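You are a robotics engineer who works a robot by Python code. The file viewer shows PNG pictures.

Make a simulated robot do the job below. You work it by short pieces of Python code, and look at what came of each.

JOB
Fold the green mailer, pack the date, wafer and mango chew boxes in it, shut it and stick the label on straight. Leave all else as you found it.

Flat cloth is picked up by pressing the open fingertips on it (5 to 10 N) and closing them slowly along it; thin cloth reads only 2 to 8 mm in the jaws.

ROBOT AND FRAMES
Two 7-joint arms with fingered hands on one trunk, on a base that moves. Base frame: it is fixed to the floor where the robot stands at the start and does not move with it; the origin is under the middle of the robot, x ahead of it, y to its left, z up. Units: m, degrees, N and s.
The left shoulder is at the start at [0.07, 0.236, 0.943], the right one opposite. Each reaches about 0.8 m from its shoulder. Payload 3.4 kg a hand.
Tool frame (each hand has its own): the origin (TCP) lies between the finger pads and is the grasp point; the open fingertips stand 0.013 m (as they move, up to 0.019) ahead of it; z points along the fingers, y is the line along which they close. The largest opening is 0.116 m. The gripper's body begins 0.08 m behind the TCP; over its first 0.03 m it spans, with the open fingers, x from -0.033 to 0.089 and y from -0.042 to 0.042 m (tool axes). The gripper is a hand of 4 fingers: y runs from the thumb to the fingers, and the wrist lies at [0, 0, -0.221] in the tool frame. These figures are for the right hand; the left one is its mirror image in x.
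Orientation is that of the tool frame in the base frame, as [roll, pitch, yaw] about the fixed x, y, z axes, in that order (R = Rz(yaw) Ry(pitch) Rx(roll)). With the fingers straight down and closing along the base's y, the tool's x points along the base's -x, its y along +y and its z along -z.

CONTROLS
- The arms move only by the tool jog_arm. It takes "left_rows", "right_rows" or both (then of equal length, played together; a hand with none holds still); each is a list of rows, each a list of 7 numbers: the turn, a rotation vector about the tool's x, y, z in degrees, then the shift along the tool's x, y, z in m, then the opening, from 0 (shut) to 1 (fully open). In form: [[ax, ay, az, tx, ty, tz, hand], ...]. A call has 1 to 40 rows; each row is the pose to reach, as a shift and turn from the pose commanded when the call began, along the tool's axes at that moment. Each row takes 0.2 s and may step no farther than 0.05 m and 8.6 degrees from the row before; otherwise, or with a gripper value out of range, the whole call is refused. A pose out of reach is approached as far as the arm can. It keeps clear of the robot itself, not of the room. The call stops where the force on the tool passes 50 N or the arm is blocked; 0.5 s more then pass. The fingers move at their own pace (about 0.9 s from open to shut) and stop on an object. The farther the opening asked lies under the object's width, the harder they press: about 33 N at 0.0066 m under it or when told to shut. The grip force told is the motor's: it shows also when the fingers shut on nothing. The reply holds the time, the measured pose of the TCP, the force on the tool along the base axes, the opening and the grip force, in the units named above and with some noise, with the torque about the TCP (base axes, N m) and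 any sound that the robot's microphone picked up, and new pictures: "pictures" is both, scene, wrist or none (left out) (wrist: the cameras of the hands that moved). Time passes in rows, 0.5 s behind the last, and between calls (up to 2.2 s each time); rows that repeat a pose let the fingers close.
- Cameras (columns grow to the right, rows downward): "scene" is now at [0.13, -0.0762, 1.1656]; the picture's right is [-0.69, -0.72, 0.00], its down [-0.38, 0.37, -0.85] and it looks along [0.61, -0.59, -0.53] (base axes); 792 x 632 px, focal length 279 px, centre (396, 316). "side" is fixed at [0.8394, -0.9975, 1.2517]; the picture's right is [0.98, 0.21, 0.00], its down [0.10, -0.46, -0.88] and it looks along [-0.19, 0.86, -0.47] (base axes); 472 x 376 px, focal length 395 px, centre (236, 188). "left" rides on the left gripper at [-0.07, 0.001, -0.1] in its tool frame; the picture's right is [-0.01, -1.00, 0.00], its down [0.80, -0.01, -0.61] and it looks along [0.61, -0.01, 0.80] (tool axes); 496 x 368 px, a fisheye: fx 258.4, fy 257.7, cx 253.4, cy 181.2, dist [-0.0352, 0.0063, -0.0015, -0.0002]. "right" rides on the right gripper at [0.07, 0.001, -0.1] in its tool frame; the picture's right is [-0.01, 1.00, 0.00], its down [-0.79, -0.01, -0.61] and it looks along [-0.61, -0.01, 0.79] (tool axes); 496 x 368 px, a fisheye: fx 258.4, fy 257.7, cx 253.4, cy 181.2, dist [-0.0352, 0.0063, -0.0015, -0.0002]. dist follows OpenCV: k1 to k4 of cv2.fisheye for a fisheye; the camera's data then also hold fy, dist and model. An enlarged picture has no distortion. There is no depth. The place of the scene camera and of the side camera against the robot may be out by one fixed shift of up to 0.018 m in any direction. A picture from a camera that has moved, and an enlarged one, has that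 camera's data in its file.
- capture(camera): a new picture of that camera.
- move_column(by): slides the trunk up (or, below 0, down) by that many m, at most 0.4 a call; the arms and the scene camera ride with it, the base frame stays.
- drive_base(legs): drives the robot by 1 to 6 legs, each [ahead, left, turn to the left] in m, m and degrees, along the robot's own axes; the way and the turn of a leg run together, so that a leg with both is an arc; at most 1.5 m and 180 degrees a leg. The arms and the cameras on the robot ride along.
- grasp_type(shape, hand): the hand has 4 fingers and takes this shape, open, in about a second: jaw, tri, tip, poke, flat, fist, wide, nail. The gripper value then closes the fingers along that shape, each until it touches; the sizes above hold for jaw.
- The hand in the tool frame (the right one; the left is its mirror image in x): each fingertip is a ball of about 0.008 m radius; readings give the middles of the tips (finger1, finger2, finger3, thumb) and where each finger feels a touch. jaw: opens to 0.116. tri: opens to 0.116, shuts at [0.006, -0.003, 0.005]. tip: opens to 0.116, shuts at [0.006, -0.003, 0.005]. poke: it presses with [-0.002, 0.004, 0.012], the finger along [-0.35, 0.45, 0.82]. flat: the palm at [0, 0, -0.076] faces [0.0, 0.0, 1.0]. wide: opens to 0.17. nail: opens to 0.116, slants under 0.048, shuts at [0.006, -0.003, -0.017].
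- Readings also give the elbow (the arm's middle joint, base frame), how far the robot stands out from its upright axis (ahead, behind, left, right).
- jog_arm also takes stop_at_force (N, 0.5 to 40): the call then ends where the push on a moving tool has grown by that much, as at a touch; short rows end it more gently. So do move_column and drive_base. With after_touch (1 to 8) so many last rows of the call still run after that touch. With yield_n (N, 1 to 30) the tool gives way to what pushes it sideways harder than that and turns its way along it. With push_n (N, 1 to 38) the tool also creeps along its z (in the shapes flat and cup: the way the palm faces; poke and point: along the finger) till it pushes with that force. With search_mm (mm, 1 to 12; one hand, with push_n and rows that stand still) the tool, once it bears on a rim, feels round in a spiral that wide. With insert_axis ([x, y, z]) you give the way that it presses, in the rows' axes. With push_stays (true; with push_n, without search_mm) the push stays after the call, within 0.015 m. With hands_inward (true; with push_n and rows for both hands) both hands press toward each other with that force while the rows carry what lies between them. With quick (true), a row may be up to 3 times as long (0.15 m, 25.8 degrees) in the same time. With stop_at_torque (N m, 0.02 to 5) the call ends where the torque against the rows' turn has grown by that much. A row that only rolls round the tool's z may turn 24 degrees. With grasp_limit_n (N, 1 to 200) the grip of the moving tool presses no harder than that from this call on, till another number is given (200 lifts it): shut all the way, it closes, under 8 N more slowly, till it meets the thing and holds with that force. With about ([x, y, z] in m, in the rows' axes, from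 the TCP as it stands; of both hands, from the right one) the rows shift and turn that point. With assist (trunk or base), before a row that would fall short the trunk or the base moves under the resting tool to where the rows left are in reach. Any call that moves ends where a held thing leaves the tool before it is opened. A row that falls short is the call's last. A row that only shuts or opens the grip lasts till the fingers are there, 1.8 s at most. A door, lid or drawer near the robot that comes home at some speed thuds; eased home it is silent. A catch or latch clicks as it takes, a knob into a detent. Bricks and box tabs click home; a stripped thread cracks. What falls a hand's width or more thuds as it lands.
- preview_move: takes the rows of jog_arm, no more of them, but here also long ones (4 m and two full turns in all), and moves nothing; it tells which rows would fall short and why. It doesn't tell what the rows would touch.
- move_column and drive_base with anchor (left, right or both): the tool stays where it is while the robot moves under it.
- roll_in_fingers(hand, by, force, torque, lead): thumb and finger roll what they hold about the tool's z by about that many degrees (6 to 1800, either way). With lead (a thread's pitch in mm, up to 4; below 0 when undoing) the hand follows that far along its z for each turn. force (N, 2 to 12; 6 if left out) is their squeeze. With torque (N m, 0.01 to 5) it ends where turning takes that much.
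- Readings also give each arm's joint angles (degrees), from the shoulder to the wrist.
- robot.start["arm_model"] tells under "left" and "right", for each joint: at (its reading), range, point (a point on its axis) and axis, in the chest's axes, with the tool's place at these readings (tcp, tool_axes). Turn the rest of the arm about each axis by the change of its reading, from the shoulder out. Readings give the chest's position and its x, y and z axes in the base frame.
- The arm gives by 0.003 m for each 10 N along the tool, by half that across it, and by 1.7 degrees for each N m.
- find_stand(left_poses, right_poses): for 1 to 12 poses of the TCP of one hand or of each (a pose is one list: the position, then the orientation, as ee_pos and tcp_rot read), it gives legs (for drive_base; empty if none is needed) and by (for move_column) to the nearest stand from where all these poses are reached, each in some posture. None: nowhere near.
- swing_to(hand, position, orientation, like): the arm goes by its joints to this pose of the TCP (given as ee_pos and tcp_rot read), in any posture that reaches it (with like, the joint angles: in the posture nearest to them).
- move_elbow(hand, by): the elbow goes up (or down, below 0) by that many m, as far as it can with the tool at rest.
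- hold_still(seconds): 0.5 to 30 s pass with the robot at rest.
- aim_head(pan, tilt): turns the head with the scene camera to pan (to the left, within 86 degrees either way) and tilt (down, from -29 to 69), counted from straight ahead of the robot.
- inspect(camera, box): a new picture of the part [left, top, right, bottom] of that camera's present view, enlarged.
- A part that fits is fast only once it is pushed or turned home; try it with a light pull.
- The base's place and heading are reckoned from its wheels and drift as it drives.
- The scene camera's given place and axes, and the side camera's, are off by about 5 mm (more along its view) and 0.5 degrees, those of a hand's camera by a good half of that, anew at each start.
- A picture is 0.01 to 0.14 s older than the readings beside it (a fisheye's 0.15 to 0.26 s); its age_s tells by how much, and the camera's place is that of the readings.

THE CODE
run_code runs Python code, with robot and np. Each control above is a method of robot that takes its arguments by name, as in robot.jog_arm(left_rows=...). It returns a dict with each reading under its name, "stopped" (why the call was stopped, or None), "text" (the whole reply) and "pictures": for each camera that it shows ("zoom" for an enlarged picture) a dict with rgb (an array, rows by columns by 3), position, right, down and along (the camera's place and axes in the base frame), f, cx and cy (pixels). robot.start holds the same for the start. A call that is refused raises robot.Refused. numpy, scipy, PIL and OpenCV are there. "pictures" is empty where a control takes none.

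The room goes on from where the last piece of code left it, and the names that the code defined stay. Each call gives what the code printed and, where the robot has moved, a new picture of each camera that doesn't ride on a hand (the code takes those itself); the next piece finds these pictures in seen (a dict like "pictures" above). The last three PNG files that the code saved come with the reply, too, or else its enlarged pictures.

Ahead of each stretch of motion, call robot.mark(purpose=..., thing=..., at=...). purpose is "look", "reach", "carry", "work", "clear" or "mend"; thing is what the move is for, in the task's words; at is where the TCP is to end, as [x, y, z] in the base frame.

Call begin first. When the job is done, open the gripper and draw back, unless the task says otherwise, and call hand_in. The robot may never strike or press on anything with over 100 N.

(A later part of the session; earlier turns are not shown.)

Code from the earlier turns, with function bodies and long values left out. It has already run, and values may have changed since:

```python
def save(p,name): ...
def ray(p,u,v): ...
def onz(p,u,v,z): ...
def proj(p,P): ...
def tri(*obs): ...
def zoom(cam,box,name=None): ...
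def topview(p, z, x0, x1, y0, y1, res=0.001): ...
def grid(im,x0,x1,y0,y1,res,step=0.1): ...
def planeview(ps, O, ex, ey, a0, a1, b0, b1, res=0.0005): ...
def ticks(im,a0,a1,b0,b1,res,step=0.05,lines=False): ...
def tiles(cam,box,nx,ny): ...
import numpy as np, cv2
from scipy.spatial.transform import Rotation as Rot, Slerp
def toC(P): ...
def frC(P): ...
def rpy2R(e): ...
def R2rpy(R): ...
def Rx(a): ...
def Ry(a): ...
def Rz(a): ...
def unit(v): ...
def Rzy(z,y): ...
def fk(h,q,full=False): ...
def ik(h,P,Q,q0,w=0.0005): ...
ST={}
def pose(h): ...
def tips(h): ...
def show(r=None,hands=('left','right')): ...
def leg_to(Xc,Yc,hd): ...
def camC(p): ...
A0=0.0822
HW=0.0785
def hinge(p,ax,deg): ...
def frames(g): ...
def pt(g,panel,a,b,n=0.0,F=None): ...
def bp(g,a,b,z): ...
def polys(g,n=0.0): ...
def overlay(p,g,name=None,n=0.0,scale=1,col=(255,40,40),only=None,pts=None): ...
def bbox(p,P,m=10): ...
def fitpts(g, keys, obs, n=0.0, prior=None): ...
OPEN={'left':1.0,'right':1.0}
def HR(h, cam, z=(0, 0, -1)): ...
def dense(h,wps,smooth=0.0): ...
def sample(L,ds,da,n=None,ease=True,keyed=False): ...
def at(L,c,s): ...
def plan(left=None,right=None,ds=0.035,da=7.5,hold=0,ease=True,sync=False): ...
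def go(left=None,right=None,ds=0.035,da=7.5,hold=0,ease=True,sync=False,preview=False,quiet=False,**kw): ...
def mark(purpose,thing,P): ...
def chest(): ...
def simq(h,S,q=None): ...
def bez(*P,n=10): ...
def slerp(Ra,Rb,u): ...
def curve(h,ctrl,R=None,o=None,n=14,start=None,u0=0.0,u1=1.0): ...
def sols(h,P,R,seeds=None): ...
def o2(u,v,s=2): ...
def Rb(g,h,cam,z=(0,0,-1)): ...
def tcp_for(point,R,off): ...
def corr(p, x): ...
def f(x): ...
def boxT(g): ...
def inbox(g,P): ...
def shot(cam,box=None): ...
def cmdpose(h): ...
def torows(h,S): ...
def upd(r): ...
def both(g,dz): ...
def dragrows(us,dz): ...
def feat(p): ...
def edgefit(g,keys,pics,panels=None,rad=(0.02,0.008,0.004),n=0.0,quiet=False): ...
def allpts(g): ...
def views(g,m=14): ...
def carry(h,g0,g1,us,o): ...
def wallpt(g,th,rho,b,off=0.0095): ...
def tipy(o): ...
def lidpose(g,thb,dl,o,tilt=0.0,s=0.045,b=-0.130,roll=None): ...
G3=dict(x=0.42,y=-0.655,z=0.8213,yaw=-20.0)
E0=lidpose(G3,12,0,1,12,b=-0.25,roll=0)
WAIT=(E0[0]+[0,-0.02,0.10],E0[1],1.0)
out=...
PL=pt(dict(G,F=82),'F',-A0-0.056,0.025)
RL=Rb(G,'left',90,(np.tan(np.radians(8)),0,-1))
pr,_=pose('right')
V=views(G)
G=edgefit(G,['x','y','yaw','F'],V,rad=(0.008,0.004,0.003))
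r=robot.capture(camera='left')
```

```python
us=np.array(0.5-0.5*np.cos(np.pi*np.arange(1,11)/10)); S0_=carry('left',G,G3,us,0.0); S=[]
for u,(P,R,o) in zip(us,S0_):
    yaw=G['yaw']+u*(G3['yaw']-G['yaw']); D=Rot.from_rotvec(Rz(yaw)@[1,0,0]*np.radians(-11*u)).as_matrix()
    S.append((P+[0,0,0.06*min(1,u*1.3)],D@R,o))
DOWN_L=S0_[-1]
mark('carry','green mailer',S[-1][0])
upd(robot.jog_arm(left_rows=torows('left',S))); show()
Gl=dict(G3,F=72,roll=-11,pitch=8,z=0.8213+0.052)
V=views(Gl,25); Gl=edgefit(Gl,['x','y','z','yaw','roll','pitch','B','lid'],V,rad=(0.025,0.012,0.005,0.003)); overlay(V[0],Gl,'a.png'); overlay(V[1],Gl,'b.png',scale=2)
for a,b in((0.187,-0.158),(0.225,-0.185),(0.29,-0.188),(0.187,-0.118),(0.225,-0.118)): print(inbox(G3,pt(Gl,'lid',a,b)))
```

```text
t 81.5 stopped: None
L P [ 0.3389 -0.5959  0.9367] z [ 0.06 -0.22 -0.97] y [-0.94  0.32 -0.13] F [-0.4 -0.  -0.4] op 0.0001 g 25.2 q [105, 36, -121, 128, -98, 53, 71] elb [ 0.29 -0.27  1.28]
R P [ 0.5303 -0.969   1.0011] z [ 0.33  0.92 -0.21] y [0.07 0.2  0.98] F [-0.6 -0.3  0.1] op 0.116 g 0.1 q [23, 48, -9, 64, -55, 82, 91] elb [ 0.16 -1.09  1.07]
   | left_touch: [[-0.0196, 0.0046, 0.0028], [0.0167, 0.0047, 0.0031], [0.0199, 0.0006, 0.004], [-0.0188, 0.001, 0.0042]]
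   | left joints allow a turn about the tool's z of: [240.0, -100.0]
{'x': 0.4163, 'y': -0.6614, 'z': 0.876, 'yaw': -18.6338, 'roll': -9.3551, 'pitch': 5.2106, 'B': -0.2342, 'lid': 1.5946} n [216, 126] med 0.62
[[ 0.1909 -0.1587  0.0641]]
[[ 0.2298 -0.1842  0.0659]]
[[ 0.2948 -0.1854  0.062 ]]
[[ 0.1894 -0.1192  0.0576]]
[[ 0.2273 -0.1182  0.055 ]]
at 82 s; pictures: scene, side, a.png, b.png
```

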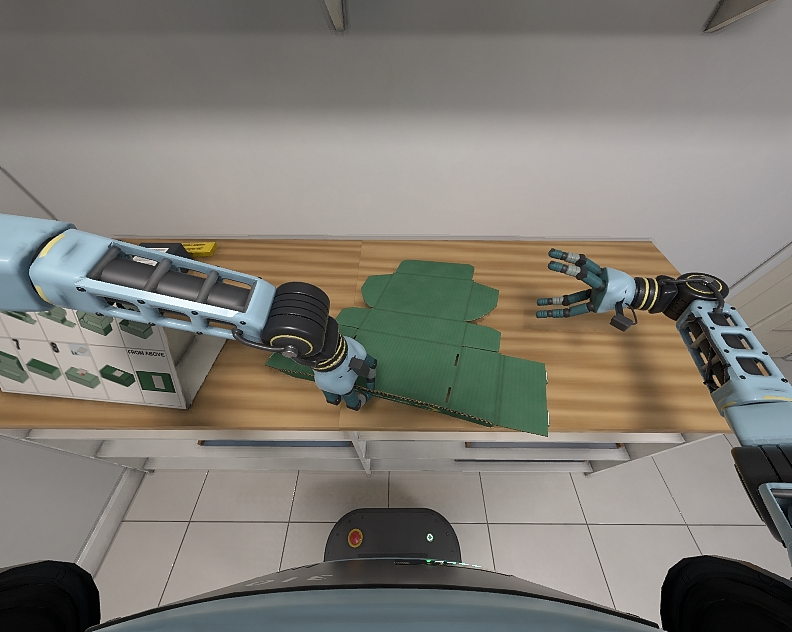

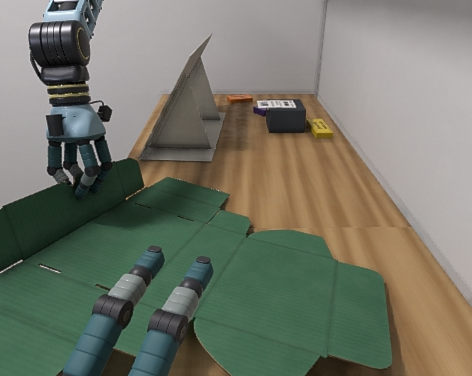

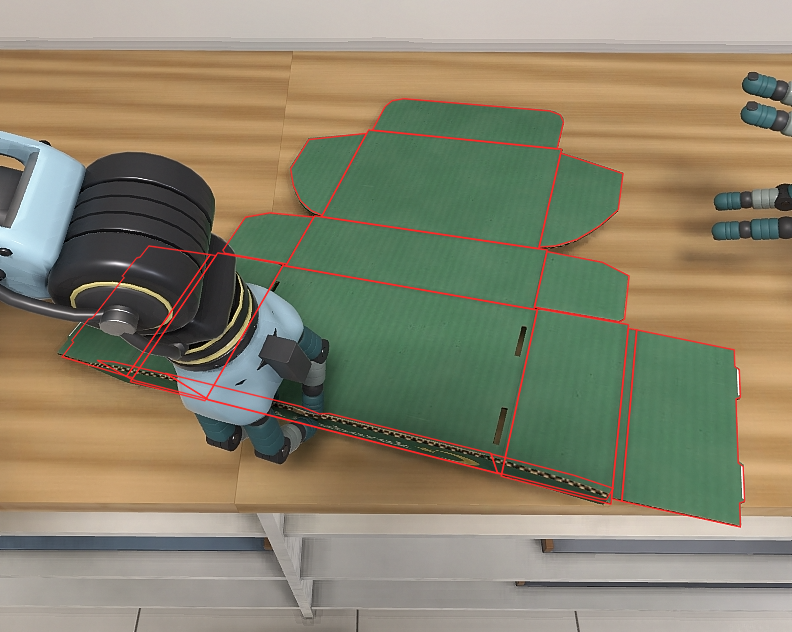

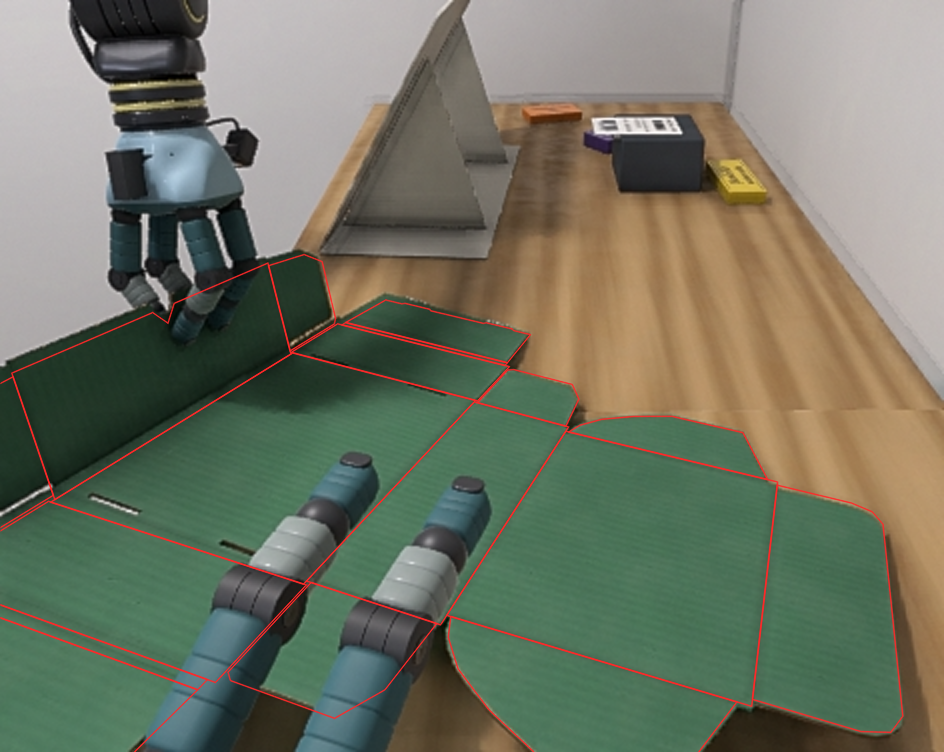

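```python
G3=dict(x=0.417,y=-0.659,z=0.8213,yaw=-19.0)
E1=lidpose(G3,14,0,1,12,roll=0); E0=lidpose(G3,14,0,1,12,b=-0.24,roll=0)
print(inbox(G3,E1[0]))
mark('reach','green mailer back wall',E1[0])
go(right=curve('right',[E0[0]+[0,-0.01,0.0],E0[0]+[0,0,-0.005],E1[0]],E1[1],1.0),ds=0.025)
print(inbox(G3,tips('right')))
mark('carry','green mailer',DOWN_L[0])
go(left=[(DOWN_L[0]+[0,0,0.002],DOWN_L[1],0.0)],ds=0.012,da=2.5)
Gl=dict(G3,F=72,roll=0,pitch=-6,z=0.8213+0.009)
V=views(Gl,25); Gl=edgefit(Gl,['x','y','z','yaw','roll','pitch'],V,rad=(0.025,0.012,0.005,0.003)); overlay(V[0],Gl,'a.png'); overlay(shot('right'),Gl,'b.png',scale=2)
print(inbox(Gl,tips('right')))
```

```text
[[ 0.2043 -0.1211  0.0869]]
t 83.8 stopped: None
R P [ 0.5677 -0.8382  0.907 ] z [ 0.32  0.92 -0.21] y [0.07 0.19 0.98] F [-0.2 -0.   0.2] op 0.116 g 0.0 q [29, 30, -20, 55, -64, 71, 83] elb [ 0.2  -1.02  1.03]
   | left_touch: [[-0.0196, 0.0051, 0.0026], [0.0187, 0.0027, 0.0029], [0.019, -0.0004, 0.004], [-0.0181, 0.002, 0.0038]]
   | right joints allow a turn about the tool's z of: [90.0, -250.0]
[[ 0.1841 -0.1025  0.1506]
 [ 0.2217 -0.1031  0.1509]
 [ 0.2213 -0.1298  0.0193]
 [ 0.1834 -0.1301  0.0203]]
t 85.3 stopped: None
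L P [ 0.3381 -0.5983  0.8772] z [ 0.13 -0.06 -0.99] y [-0.93  0.34 -0.14] F [-0.9 -0.1 -0.8] op 0.0001 g 25.5 q [100, 24, -125, 122, -109, 57, 83] elb [ 0.31 -0.33  1.26]
   | left_touch: [[-0.0195, 0.0054, 0.0025], [0.018, 0.0035, 0.0039], [0.0191, 0.0006, 0.0041], [-0.018, 0.0015, 0.0037]]
   | right_touch: [-, -, [-0.0194, -0.0481, -0.0358], -]
   | left joints allow a turn about the tool's z of: [260.0, -100.0]
{'x': 0.422, 'y': -0.6545, 'z': 0.8306, 'yaw': -17.1504, 'roll': -0.5546, 'pitch': -8.6138} n [151, 121] med 0.81
[[ 0.1971 -0.117   0.1114]
 [ 0.2342 -0.1185  0.1059]
 [ 0.2136 -0.1444 -0.0236]
 [ 0.1757 -0.1428 -0.0175]]
at 85 s; pictures: scene, side, a.png, b.png
```

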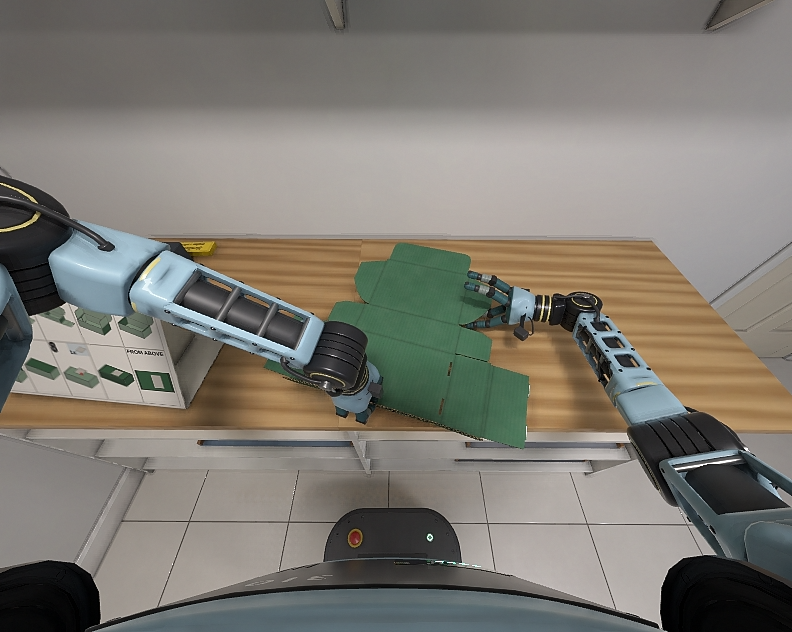

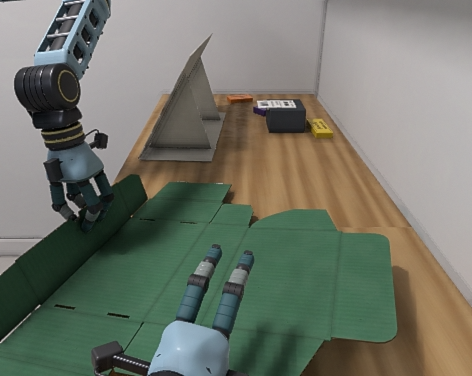

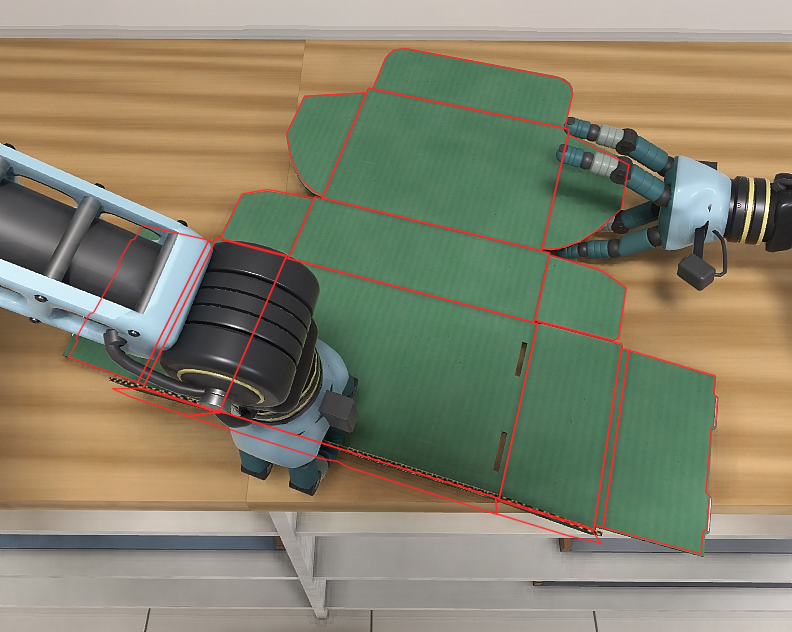

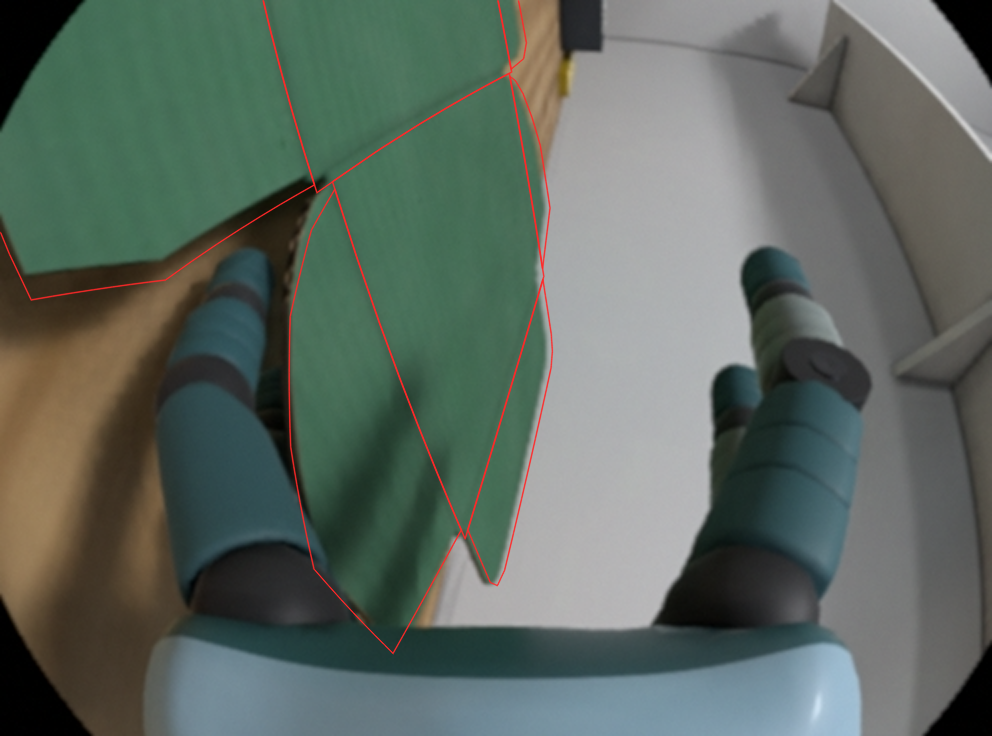

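```python
c=pt(Gl,'lid',0.208,-0.127,-0.0085); t=np.radians(9); yaw=Gl['yaw']
x=-(Rz(yaw)@[np.cos(t),0,np.sin(t)]); z=Rz(yaw)@[0,1,0]; R=Rot.from_rotvec(Rz(yaw)@[-1,0,0]*np.radians(5)).as_matrix()@np.stack([x,np.cross(z,x),z],1)
P=tcp_for(c,R,[0,-tipy(0.6),0.005])
mark('reach','green mailer back wall',P)
go(right=[(P,R,0.6)],ds=0.008,da=3,hold=1)
print(inbox(Gl,tips('right')))
G=dict(x=Gl['x'],y=Gl['y'],z=0.8213,yaw=Gl['yaw'],F=72)
PL=bp(G,-0.003,-0.01,0.0145+0.018); RL=Rb(G,'left',90); pl,rl=pose('left')
mark('reach','green mailer',PL)
ea=Rz(G['yaw'])@[1,0,0]
S=[(pl,rl,0.25),(pl+[0,0,0.012],rl,0.35)]+curve('left',[pl+[0,0,0.06],PL+[0,0,0.10]-ea*0.01,PL+[0,0,0.06],PL],RL,0.8,start=(pl+[0,0,0.012],rl,0.35),u1=0.7)
Sd=sample(dense('left',S[2:]),0.02,7); print(len(Sd))
Sd=[S[0],S[0]]+[(p,r,max(o,0.35)) for p,r,o in Sd]
for p,r,o in Sd: print(inbox(G,p+r@[0,tipy(o),0.005]).round(3),end=' ')
```

```text
t 87.2 stopped: None
R P [ 0.5746 -0.8329  0.896 ] z [ 0.3   0.95 -0.09] y [-0.13  0.13  0.98] F [ 1.  -0.7 -1.2] op 0.0705 g 0.1 q [36, 23, -18, 36, -61, 80, 62] elb [ 0.23 -0.99  1.04]
   | left_touch: [[-0.0189, 0.0051, 0.0032], [0.0179, 0.0026, 0.0043], [0.0198, 0.0003, 0.0043], [-0.0179, 0.0022, 0.0035]]
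   | right_touch: [-, -, [-0.0196, -0.0367, -0.0511], -]
   | right joints allow a turn about the tool's z of: [110.0, -230.0]
[[ 0.1877 -0.1187  0.0749]
 [ 0.2259 -0.1198  0.0765]
 [ 0.2274 -0.1247 -0.0084]
 [ 0.1901 -0.1261 -0.0106]]
11
[[-0.12   0.031  0.048]] [[-0.12   0.031  0.048]] [[-0.125  0.031  0.056]] [[-0.125  0.031  0.071]] [[-0.12   0.026  0.087]] [[-0.109  0.019  0.098]] [[-0.096  0.011  0.103]] [[-0.083  0.003  0.101]] [[-0.072 -0.004  0.093]] [[-0.064 -0.008  0.076]] [[-0.06  -0.01   0.057]] [[-0.058 -0.01   0.037]] [[-0.058 -0.01   0.027]]
at 87 s; pictures: scene, side
```

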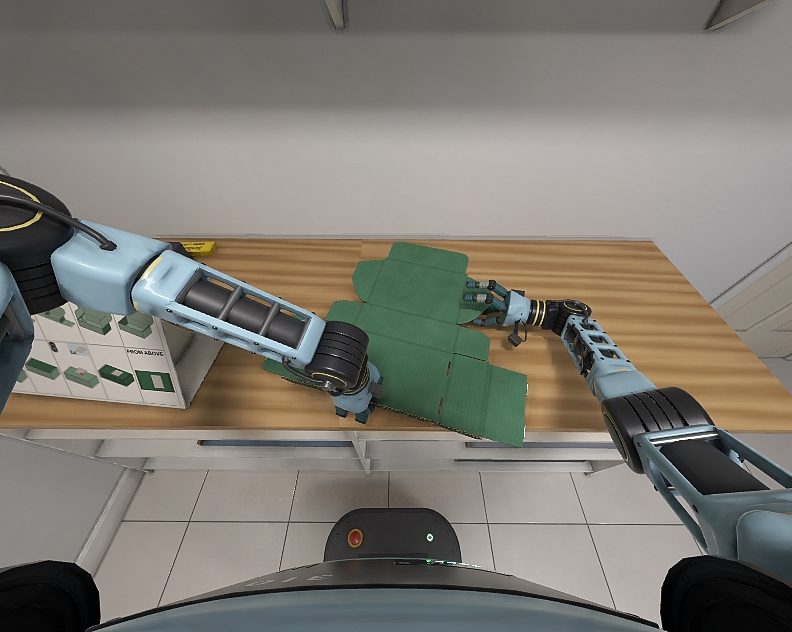

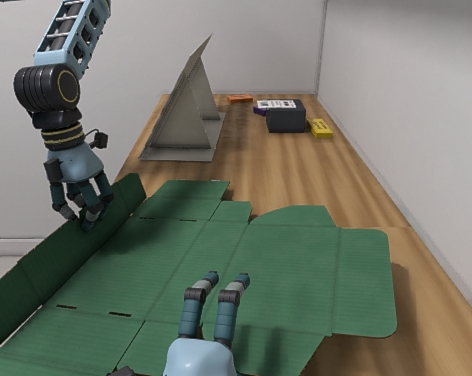

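```python
Sd[-1]=(Sd[-1][0]+[0,0,0.003],Sd[-1][1],0.8)
upd(robot.jog_arm(left_rows=torows('left',Sd))); OPEN['left']=0.8; show()
P1=bp(G,-0.003,-0.01,0.0145+0.004)
mark('work','green mailer',P1-[0,0,0.004])
go(left=[(P1,RL)],ds=0.008,ease=False,hold=5,push_n=20,push_stays=True); show(hands=('right',))
Gb=dict(G,B=20)
V=views(Gb,25); Gb=edgefit(Gb,['x','y','yaw','B','lid'],V,rad=(0.02,0.01,0.005,0.003)); overlay(V[0],Gb,'a.png'); overlay(V[1],Gb,'b.png',scale=2)
print(inbox(Gb,tips('right')),inbox(Gb,tips('left')))
```

```text
t 91.2 stopped: None
L P [ 0.4161 -0.664   0.8573] z [ 0.  0. -1.] y [-0.95  0.3  -0.  ] F [-1.   0.2  1.4] op 0.0922 g 0.1 q [91, 7, -118, 87, -88, 62, 61] elb [ 0.33 -0.41  1.22]
R P [ 0.5746 -0.8331  0.8959] z [ 0.29  0.95 -0.09] y [-0.13  0.13  0.98] F [ 1.   0.6 -0.5] op 0.0702 g 0.0 q [36, 23, -17, 35, -62, 81, 62] elb [ 0.23 -0.98  1.04]
   | left_touch: [[-0.0194, 0.0461, -0.0424], -, -, -]
   | right_touch: [-, -, -, [0.0254, -0.0295, -0.0652]]
   | left joints allow a turn about the tool's z of: [230.0, -110.0]
t 93.4 stopped: None
L P [ 0.4176 -0.6632  0.8369] z [ 0.01 -0.01 -1.  ] y [-0.96  0.29 -0.01] F [-0.1  0.8  7.8] op 0.0915 g 0.0 q [88, 6, -120, 85, -90, 60, 62] elb [ 0.33 -0.41  1.21]
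   | left_mean force: [-1.92, -0.18, 11.59]
   | left_still pressing with: 20
   | left_touch: [[-0.0184, 0.0296, -0.0618], [0.0194, 0.03, -0.0623], [0.0188, -0.0598, 0.012], [-0.0202, -0.058, 0.0124]]
   | right_mean force: [0.09, 0.36, -2.17]
   | right_touch: [-, -, -, [0.0195, -0.0417, 0.0026]]
   | left joints allow a turn about the tool's z of: [230.0, -110.0]
t 93.4 stopped: None
R P [ 0.5749 -0.8335  0.8958] z [ 0.3   0.95 -0.09] y [-0.13  0.13  0.98] F [ 1.5  0.2 -3.5] op 0.0704 g 0.1 q [37, 23, -17, 35, -62, 81, 62] elb [ 0.24 -0.98  1.04]
   | left_mean force: [-1.92, -0.18, 11.59]
   | left_still pressing with: 20
   | left_touch: [[-0.0184, 0.0296, -0.0618], [0.0194, 0.03, -0.0623], [0.0188, -0.0598, 0.012], [-0.0202, -0.058, 0.0124]]
   | right_mean force: [0.09, 0.36, -2.17]
   | right_touch: [-, -, -, [0.0195, -0.0417, 0.0026]]
   | left joints allow a turn about the tool's z of: [230.0, -110.0]
{'x': 0.454, 'y': -0.6672, 'yaw': -16.9454, 'B': 25.8414, 'lid': -3.9576} n [119, 71] med 0.87
[[ 0.1406 -0.1164  0.1109]
 [ 0.1784 -0.1165  0.1172]
 [ 0.1913 -0.1236  0.0385]
 [ 0.155  -0.1252  0.0246]] [[-0.0898  0.0122  0.0114]
 [-0.0912 -0.0265  0.0113]
 [ 0.0188 -0.0269  0.0117]
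 [ 0.0193  0.0118  0.012 ]]
at 94 s; pictures: scene, side, a.png, b.png
```

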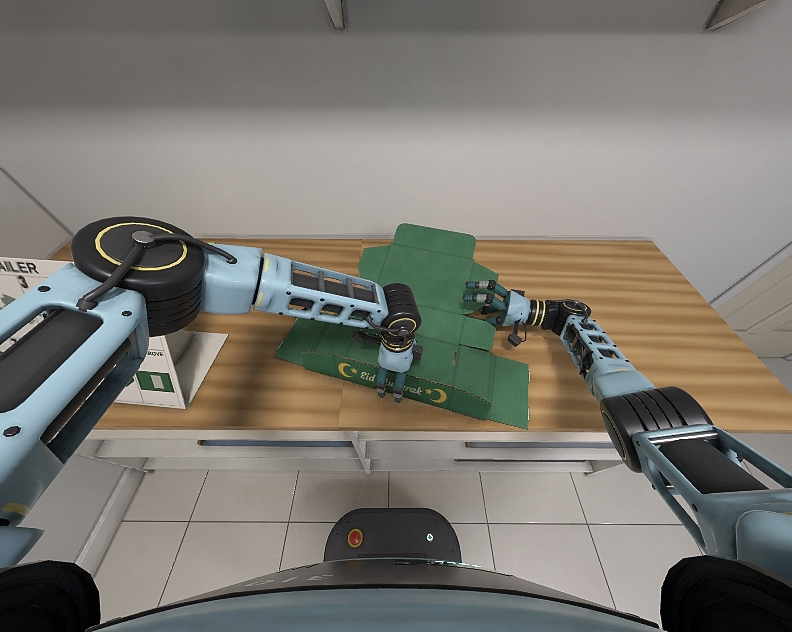

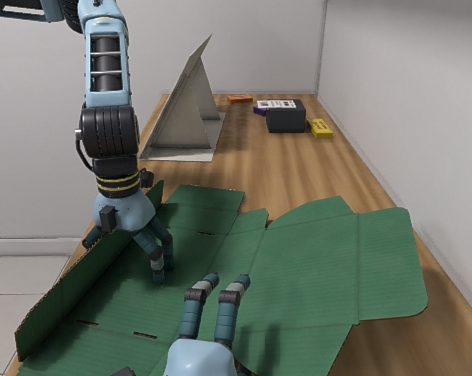

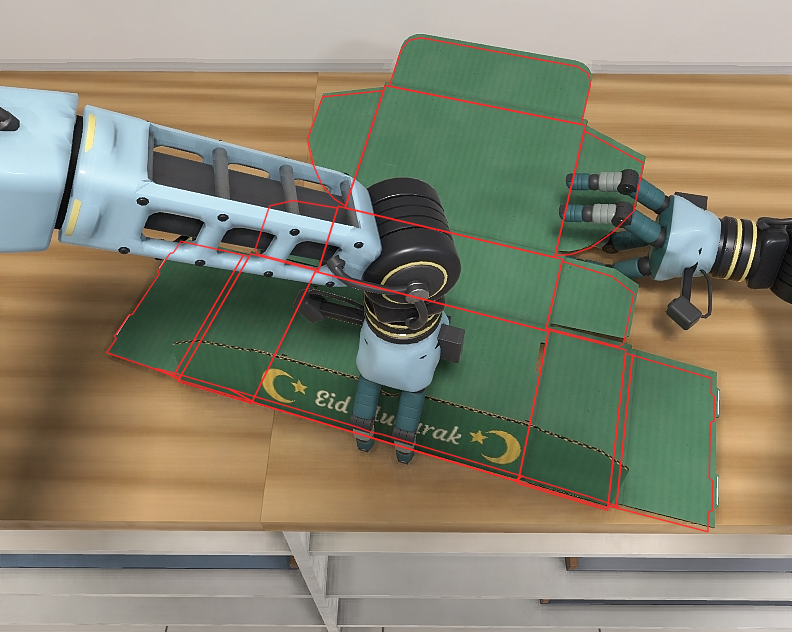

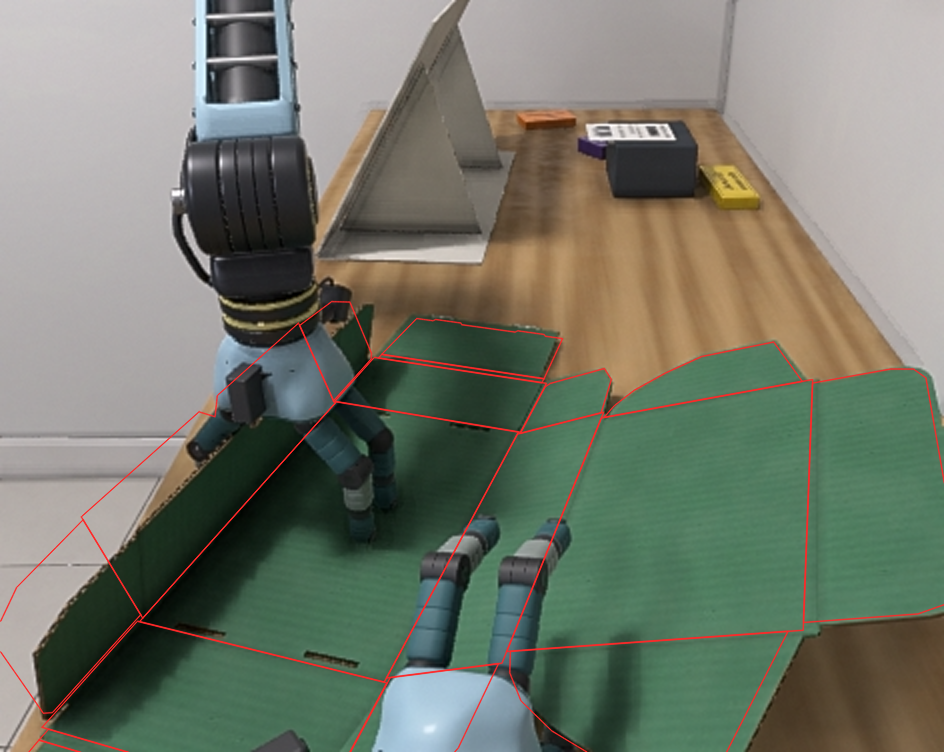

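```python
V=views(Gb,25); Gb=edgefit(dict(Gb,F=105,lid=0,B=23),['x','y','yaw','B','F'],V,rad=(0.012,0.006,0.003)); 
Gt=edgefit(Gb,['x','y','z','pitch','roll','yaw','B','F','lid'],V,rad=(0.006,0.003))
overlay(V[0],Gt,'a.png'); overlay(shot('right'),Gt,'b.png',scale=2)
print(inbox(Gb,tips('right')),inbox(Gb,tips('left')))
```

```text
{'x': 0.4539, 'y': -0.6723, 'yaw': -16.1934, 'B': 25.1715, 'F': 102.5419} n [189, 73] med 0.91
{'x': 0.4537, 'y': -0.6712, 'z': 0.8261, 'pitch': -2.4273, 'roll': 0.3863, 'yaw': -16.2489, 'B': 17.6036, 'F': 105.8976, 'lid': 1.9039} n [205, 123] med 0.68
[[ 0.1378 -0.1133  0.1109]
 [ 0.1755 -0.1139  0.1172]
 [ 0.1884 -0.1212  0.0385]
 [ 0.1521 -0.1223  0.0246]] [[-0.0909  0.0183  0.0114]
 [-0.0928 -0.0204  0.0113]
 [ 0.0172 -0.0222  0.0117]
 [ 0.0182  0.0165  0.012 ]]
at 94 s; pictures: a.png, b.png
```

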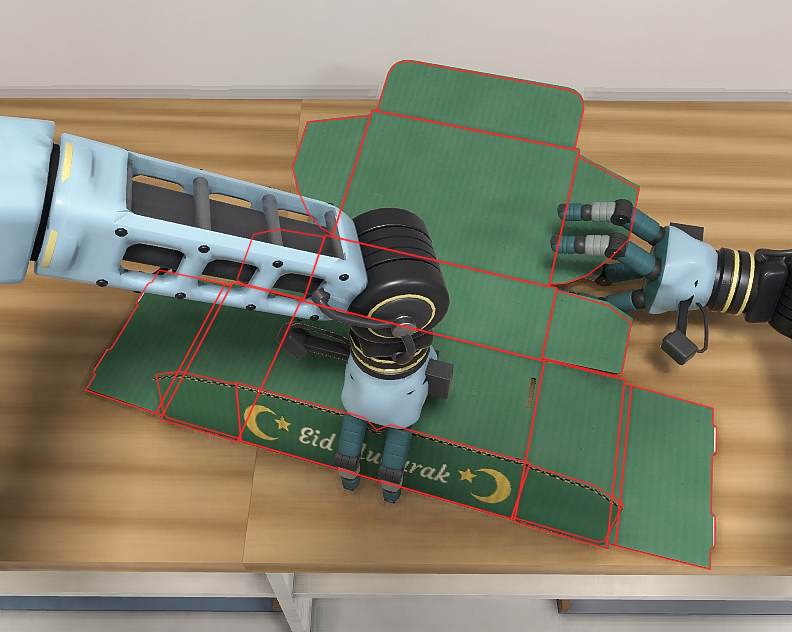

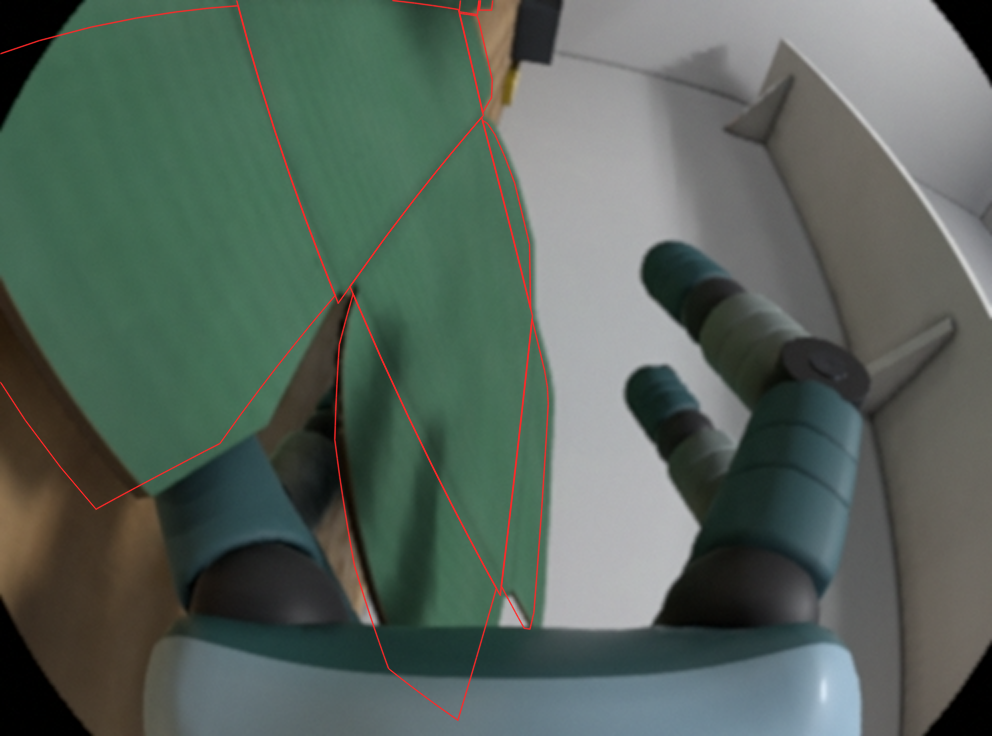

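```python
G=dict(x=0.4539,y=-0.6718,z=0.8213,yaw=-16.2,F=104)
SW=[lidpose(G,tb,1,o,6,s=s,b=b,roll=ro) for tb,o,s,b,ro in [(24,0.6,0.022,-0.123,14),(28,0.55,0.032,-0.125,20),(33,0.47,0.040,-0.128,27),(39,0.37,0.044,-0.130,34.5),(45,0.27,0.045,-0.132,42),(51,0.18,0.045,-0.132,49.5),(57,0.12,0.045,-0.132,57),(64,0.1,0.045,-0.132,64.5),(71,0.1,0.045,-0.132,72),(78,0.1,0.045,-0.132,79),(85,0.1,0.045,-0.132,86),(91,0.1,0.045,-0.132,92),(96,0.1,0.045,-0.132,97)]]
print(robot.preview_move(right_rows=torows('right',SW))['text'])
mark('work','green mailer back wall',SW[-1][0])
upd(robot.jog_arm(right_rows=torows('right',SW+[SW[-1]]*2))); OPEN['right']=0.1; show()
Gb=dict(G,B=96)
V=views(Gb,25); Gb=edgefit(Gb,['x','y','yaw','B','lid','F'],V,rad=(0.015,0.007,0.003)); overlay(V[0],Gb,'a.png'); overlay(V[1],Gb,'b.png',scale=2)
print(inbox(Gb,tips('right')),inbox(Gb,tips('left')))
```

```text
every row is in reach
right fingertips at the last pose, as now bent (base frame): [[0.619, -0.678, 0.919], [0.615, -0.675, 0.957], [0.699, -0.676, 0.967], [0.711, -0.681, 0.932]]
t 97.0 stopped: None
L P [ 0.4174 -0.6653  0.8329] z [ 0.02 -0.01 -1.  ] y [-0.96  0.29 -0.02] F [-1.2 -1.  20.3] op 0.0933 g 0.1 q [88, 6, -120, 84, -90, 59, 62] elb [ 0.33 -0.41  1.21]
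R P [ 0.4764 -0.8189  0.9463] z [ 0.28  0.95 -0.1 ] y [-0.96  0.27 -0.12] F [ 2.7  5.4 -0.4] op 0.02 g 32.9 q [5, 30, -4, 86, -66, 72, -6] elb [ 0.11 -1.02  1.  ]
   | left_mean force: [-1.91, -1.95, 18.92]
   | left_still pressing with: 20
   | left_touch: [[-0.0189, 0.06, 0.0124], [0.017, 0.0577, 0.0115], [0.0177, -0.06, 0.012], [-0.0198, -0.0596, 0.0127]]
   | right_mean force: [1.32, 5.14, -0.39]
   | right_touch: [[0.0177, -0.007, -0.0049], [-0.0191, -0.0039, -0.0026], [-0.0184, -0.0076, 0.0002], [0.0188, -0.0099, 0.0017]]
   | right joints allow a turn about the tool's z of: [210.0, -170.0]
{'x': 0.455, 'y': -0.6714, 'yaw': -16.6211, 'B': 94.1981, 'lid': 6.1647, 'F': 103.7171} n [198, 147] med 0.91
[[ 0.0691 -0.1442  0.108 ]
 [ 0.0608 -0.1374  0.1454]
 [ 0.0715 -0.1333  0.1465]
 [ 0.0799 -0.1363  0.1082]] [[-0.0931  0.0153  0.0052]
 [-0.0923 -0.0243  0.005 ]
 [ 0.0158 -0.0246  0.0079]
 [ 0.0179  0.0136  0.0081]]
at 97 s; pictures: scene, side, a.png, b.png
```

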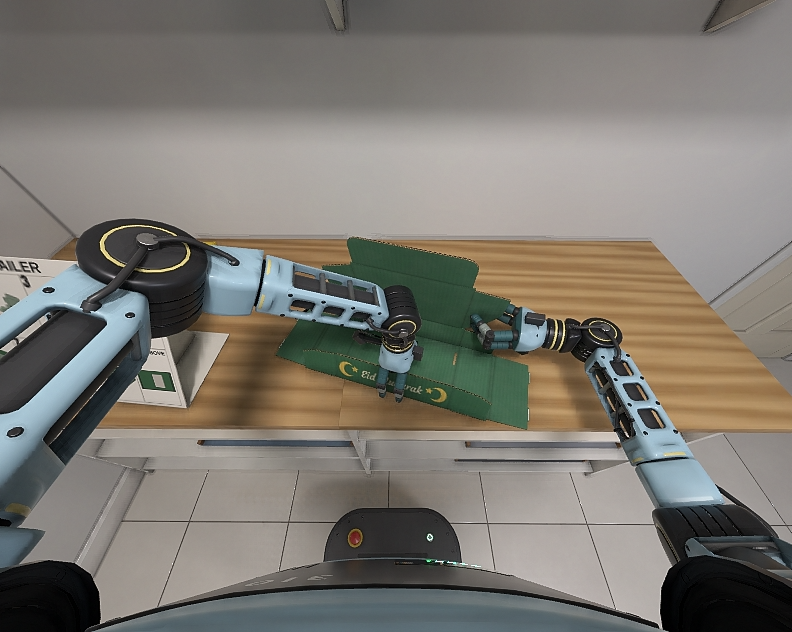

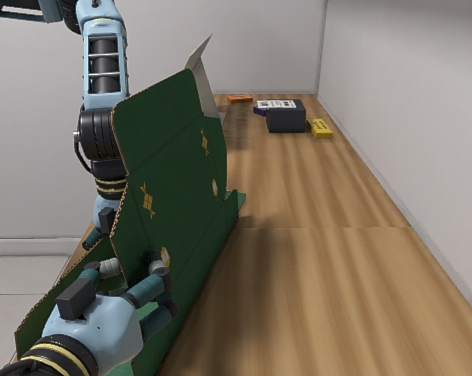

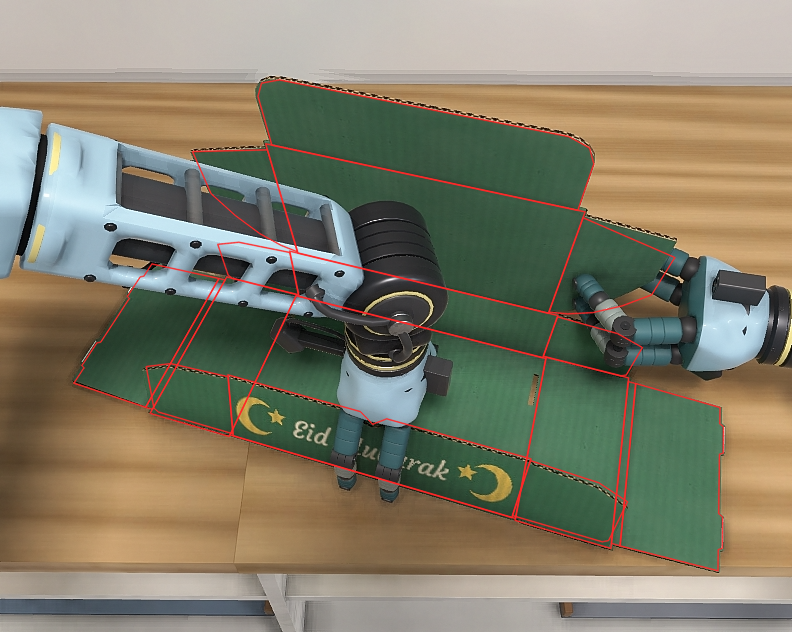

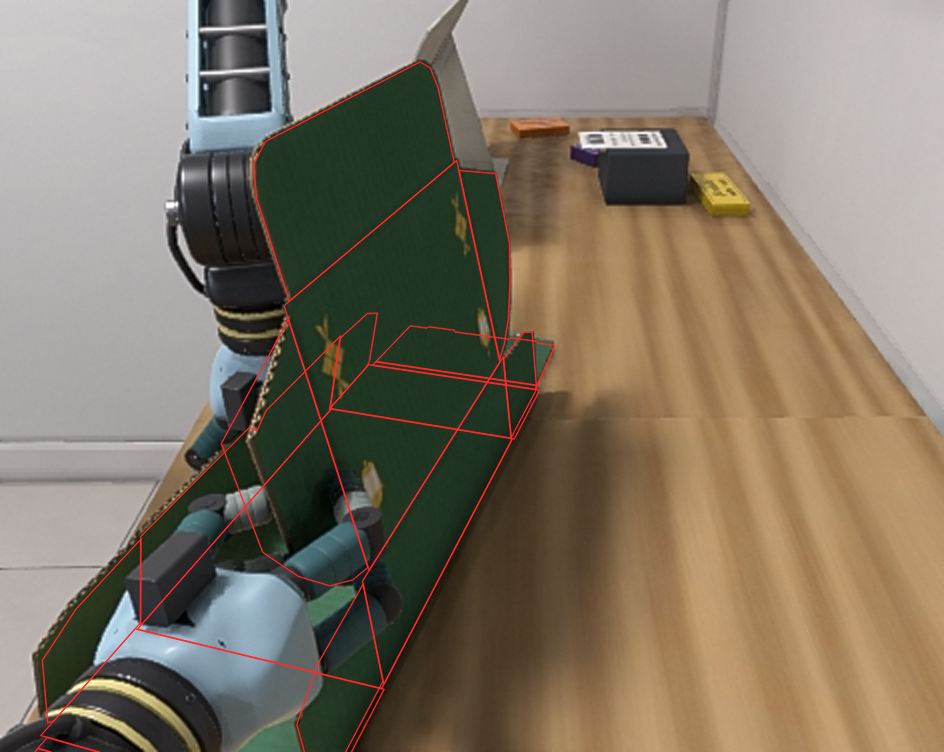

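```python
G=dict(Gb)
pl,rl=pose('left'); RL=Rb(G,'left',90,(0,-np.tan(np.radians(12)),-1))
PL=tcp_for(bp(G,-0.003,0.273,0.0095+0.005),RL,[-0.019,0,0.005]); print(inbox(G,PL))
ea=Rz(G['yaw'])@[1,0,0]; eb=Rz(G['yaw'])@[0,1,0]
up=pl+[0,0,0.105]-ea*0.008
wp=[(pl+[0,0,0.03],rl,0.85),(pl+[0,0,0.07]-ea*0.004,)]+curve('left',[up+[0,0,0.02],up+eb*0.12+[0,0,0.02],PL+[0,0,0.15]+eb*0.01-ea*0.02,PL+[0,0,0.09]+eb*0.005,PL],RL,0.8,start=(pl+[0,0,0.07]-ea*0.004,rl,0.85),u0=0.2,u1=0.7)
S=plan(left=wp,ds=0.03)['left']
for p,r,o in S: print(inbox(G,p+r@[0.019,tipy(o),0.005]).round(3),end=' ')
```

```text
[[-0.003   0.2553  0.0234]]
[[-0.094 -0.024  0.02 ]] [[-0.097 -0.024  0.049]] [[-0.1   -0.023  0.079]] [[-0.101 -0.007  0.102]] [[-0.101  0.019  0.116]] [[-0.099  0.047  0.124]] [[-0.097  0.076  0.131]] [[-0.093  0.105  0.135]] [[-0.089  0.134  0.137]] [[-0.084  0.162  0.136]] [[-0.078  0.19   0.131]] [[-0.071  0.216  0.119]] [[-0.064  0.231  0.095]] [[-0.06   0.236  0.067]] [[-0.058  0.236  0.037]] [[-0.058  0.235  0.022]]
at 97 s; pictures: none, as the robot has not moved
```

```python
wp=[(pl+[0,0,0.03],rl,0.85),(pl+[0,0,0.07]-ea*0.004,)]+curve('left',[up+[0,0,0.015]-ea*0.008,up+eb*0.12+[0,0,0.015]-ea*0.015,PL+[0,0,0.14]+eb*0.02-ea*0.045,PL+[0,0,0.09]+eb*0.01,PL],RL,0.8,start=(pl+[0,0,0.07]-ea*0.004,rl,0.85),u0=0.2,u1=0.7)
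mark('reach','green mailer',PL)
go(left=wp,ds=0.032); show(hands=('right',))
Gb=edgefit(G,['x','y','yaw','B','lid','F'],views(G,25),rad=(0.02,0.007,0.003)); print(inbox(Gb,tips('left')))
mark('work','green mailer',PL-[0,0,0.005])
go(left=[(PL,RL)],hold=4,push_n=18,push_stays=True)
V=views(Gb,25);Gb=edgefit(Gb,['x','y','yaw','B','lid','F'],V,rad=(0.01,0.005,0.003)); overlay(V[0],Gb,'a.png')
print(inbox(Gb,tips('right')),inbox(Gb,tips('left')))
```

```text
t 101.3 stopped: None
L P [ 0.5251 -0.4255  0.845 ] z [-0.07 -0.19 -0.98] y [-0.96  0.29  0.01] F [ 0.4 -0.1  0. ] op 0.0922 g 0.0 q [84, 37, -113, 68, -71, 62, 7] elb [ 0.29 -0.27  1.19]
   | right_touch: [[0.0184, -0.0081, -0.0054], [-0.0195, -0.005, -0.0036], [-0.0185, -0.0069, 0.0014], [0.0198, -0.0105, 0.0016]]
   | left joints allow a turn about the tool's z of: [180.0, -170.0]
t 101.3 stopped: None
R P [ 0.4775 -0.82    0.9477] z [ 0.28  0.95 -0.1 ] y [-0.96  0.27 -0.12] F [1.5 0.2 4.2] op 0.0191 g 33.4 q [5, 30, -3, 86, -66, 72, -6] elb [ 0.11 -1.02  1.  ]
   | right_touch: [[0.0184, -0.0081, -0.0054], [-0.0195, -0.005, -0.0036], [-0.0185, -0.0069, 0.0014], [0.0198, -0.0105, 0.0016]]
   | left joints allow a turn about the tool's z of: [180.0, -170.0]
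{'x': 0.4553, 'y': -0.6733, 'yaw': -17.169, 'B': 93.9243, 'lid': 5.503, 'F': 108.216} n [196, 132] med 0.82
[[-0.0617  0.277   0.0156]
 [-0.0624  0.2397  0.0238]
 [ 0.0481  0.2399  0.0228]
 [ 0.0481  0.2781  0.0151]]
t 102.9 stopped: None
L P [ 0.5237 -0.4309  0.8391] z [-0.05 -0.19 -0.98] y [-0.96  0.28 -0.01] F [-0.8  4.1 19.1] op 0.0941 g 0.0 q [83, 36, -113, 67, -72, 60, 8] elb [ 0.29 -0.28  1.19]
   | left_mean force: [-0.71, 3.74, 16.46]
   | left_still pressing with: 18
   | left_touch: [[-0.0235, 0.0617, 0.012], -, -, [-0.0236, -0.0589, 0.0124]]
   | right_mean force: [1.14, 0.99, 3.4]
   | right_touch: [[0.0163, -0.0078, -0.0037], [-0.0186, -0.0048, -0.0036], [-0.018, -0.0072, 0.0015], [0.0183, -0.01, 0.0012]]
   | left joints allow a turn about the tool's z of: [180.0, -170.0]
{'x': 0.4548, 'y': -0.6735, 'yaw': -17.2496, 'B': 94.6092, 'lid': 4.6152, 'F': 107.4462} n [187, 136] med 0.77
[[ 0.0709 -0.1431  0.1092]
 [ 0.0623 -0.137   0.1458]
 [ 0.0724 -0.1302  0.1465]
 [ 0.0811 -0.1338  0.1095]] [[-0.0625  0.2712  0.0091]
 [-0.0619  0.2337  0.0168]
 [ 0.0486  0.2352  0.0174]
 [ 0.0479  0.2731  0.0101]]
at 103 s; pictures: scene, side, a.png
```

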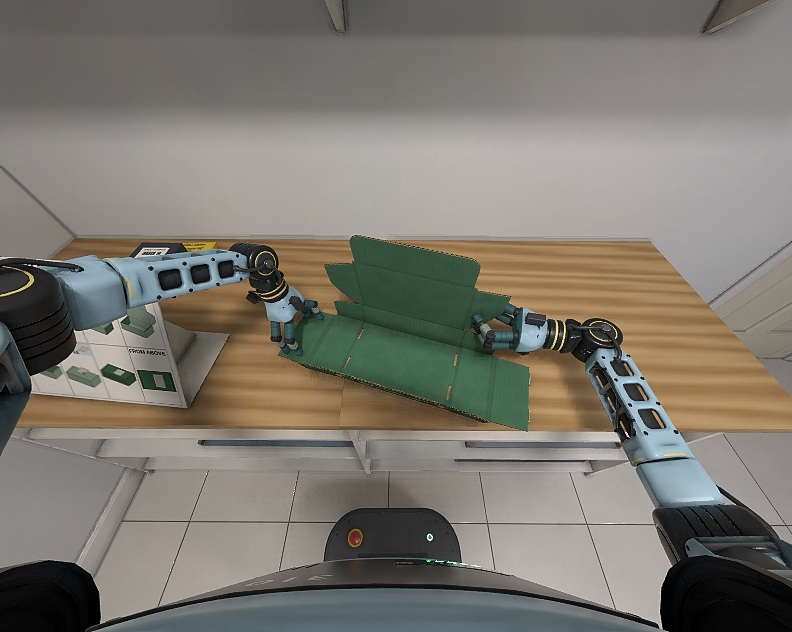

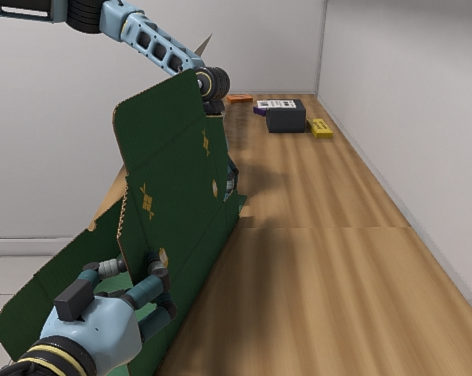

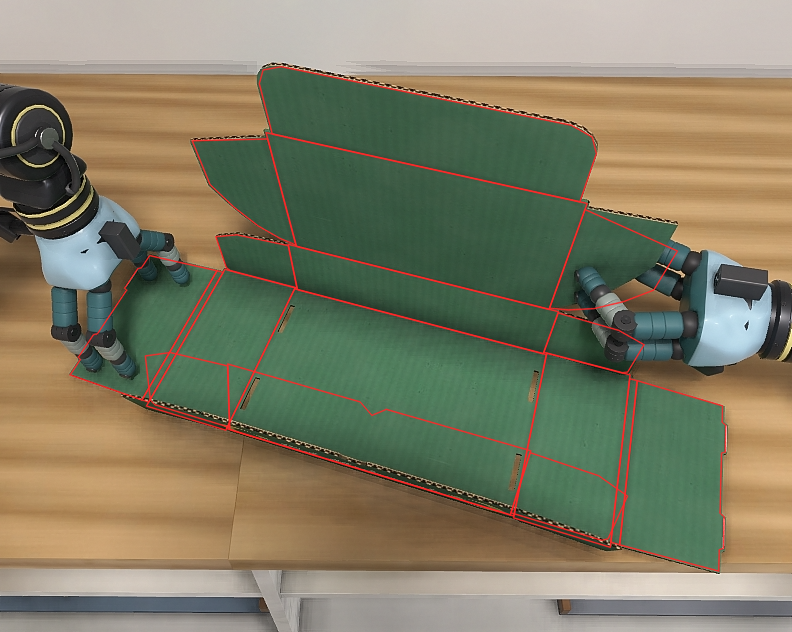

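```python
G=dict(Gb,F=70)
def about(P,R,c,ax,deg):
    D=Rot.from_rotvec(unit(ax)*np.radians(deg)).as_matrix(); return c+D@(P-c),D@R
P,R=cmdpose('right'); cB=bp(G,A0,0,0); eb=Rz(G['yaw'])@[0,1,0]; RB0=(P,R)
S=[(*about(P,R,cB,-eb,d),0.1) for d in (4,11,18,25,31,36,40,43)]
print(robot.preview_move(right_rows=torows('right',S))['text'])
mark('work','green mailer back wall',S[-1][0])
upd(robot.jog_arm(right_rows=torows('right',S+[S[-1]]*2),stop_at_force=9)); show(); print(toC(ST['right_moment']))
Gb=dict(G,B=135)
V=views(Gb,25);Gb=edgefit(Gb,['x','y','yaw','B','lid'],V,rad=(0.02,0.008,0.003)); overlay(V[0],Gb,'a.png'); overlay(V[1],Gb,'b.png',scale=2)
```

```text
every row is in reach
right fingertips at the last pose, as now bent (base frame): [[0.595, -0.687, 0.889], [0.565, -0.678, 0.911], [0.572, -0.671, 0.918], [0.603, -0.678, 0.897]]
t 107.3 stopped: None
L P [ 0.5251 -0.4302  0.8396] z [-0.06 -0.19 -0.98] y [-0.96  0.28  0.  ] F [ 2.5  2.3 17.7] op 0.0912 g 0.3 q [83, 36, -113, 66, -72, 61, 8] elb [ 0.29 -0.28  1.19]
R P [ 0.3987 -0.7956  0.9005] z [ 0.35  0.93 -0.09] y [-0.62  0.16 -0.77] F [0.1 1.6 6.5] op 0.0187 g 32.4 q [-15, 22, 3, 98, -70, 68, -56] elb [ 0.02 -0.99  0.98]
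   | left_mean force: [1.35, 3.13, 17.18]
   | left_still pressing with: 18
   | left_touch: [[-0.0228, 0.0612, 0.0102], -, -, [-0.0229, -0.0605, 0.0101]]
   | right_mean force: [-0.96, 1.12, 7.09]
   | right_touch: [[0.0155, -0.0089, -0.0042], [-0.0187, -0.0068, -0.0026], [-0.0181, -0.0078, 0.0023], [0.0187, -0.0105, 0.0015]]
   | right joints allow a turn about the tool's z of: [280.0, -120.0]
[ 0.1899 -0.2322 -0.01  ]
{'x': 0.4548, 'y': -0.6732, 'yaw': -17.2624, 'B': 123.1822, 'lid': 25.406} n [311, 111] med 0.87
at 107 s; pictures: scene, side, a.png, b.png
```

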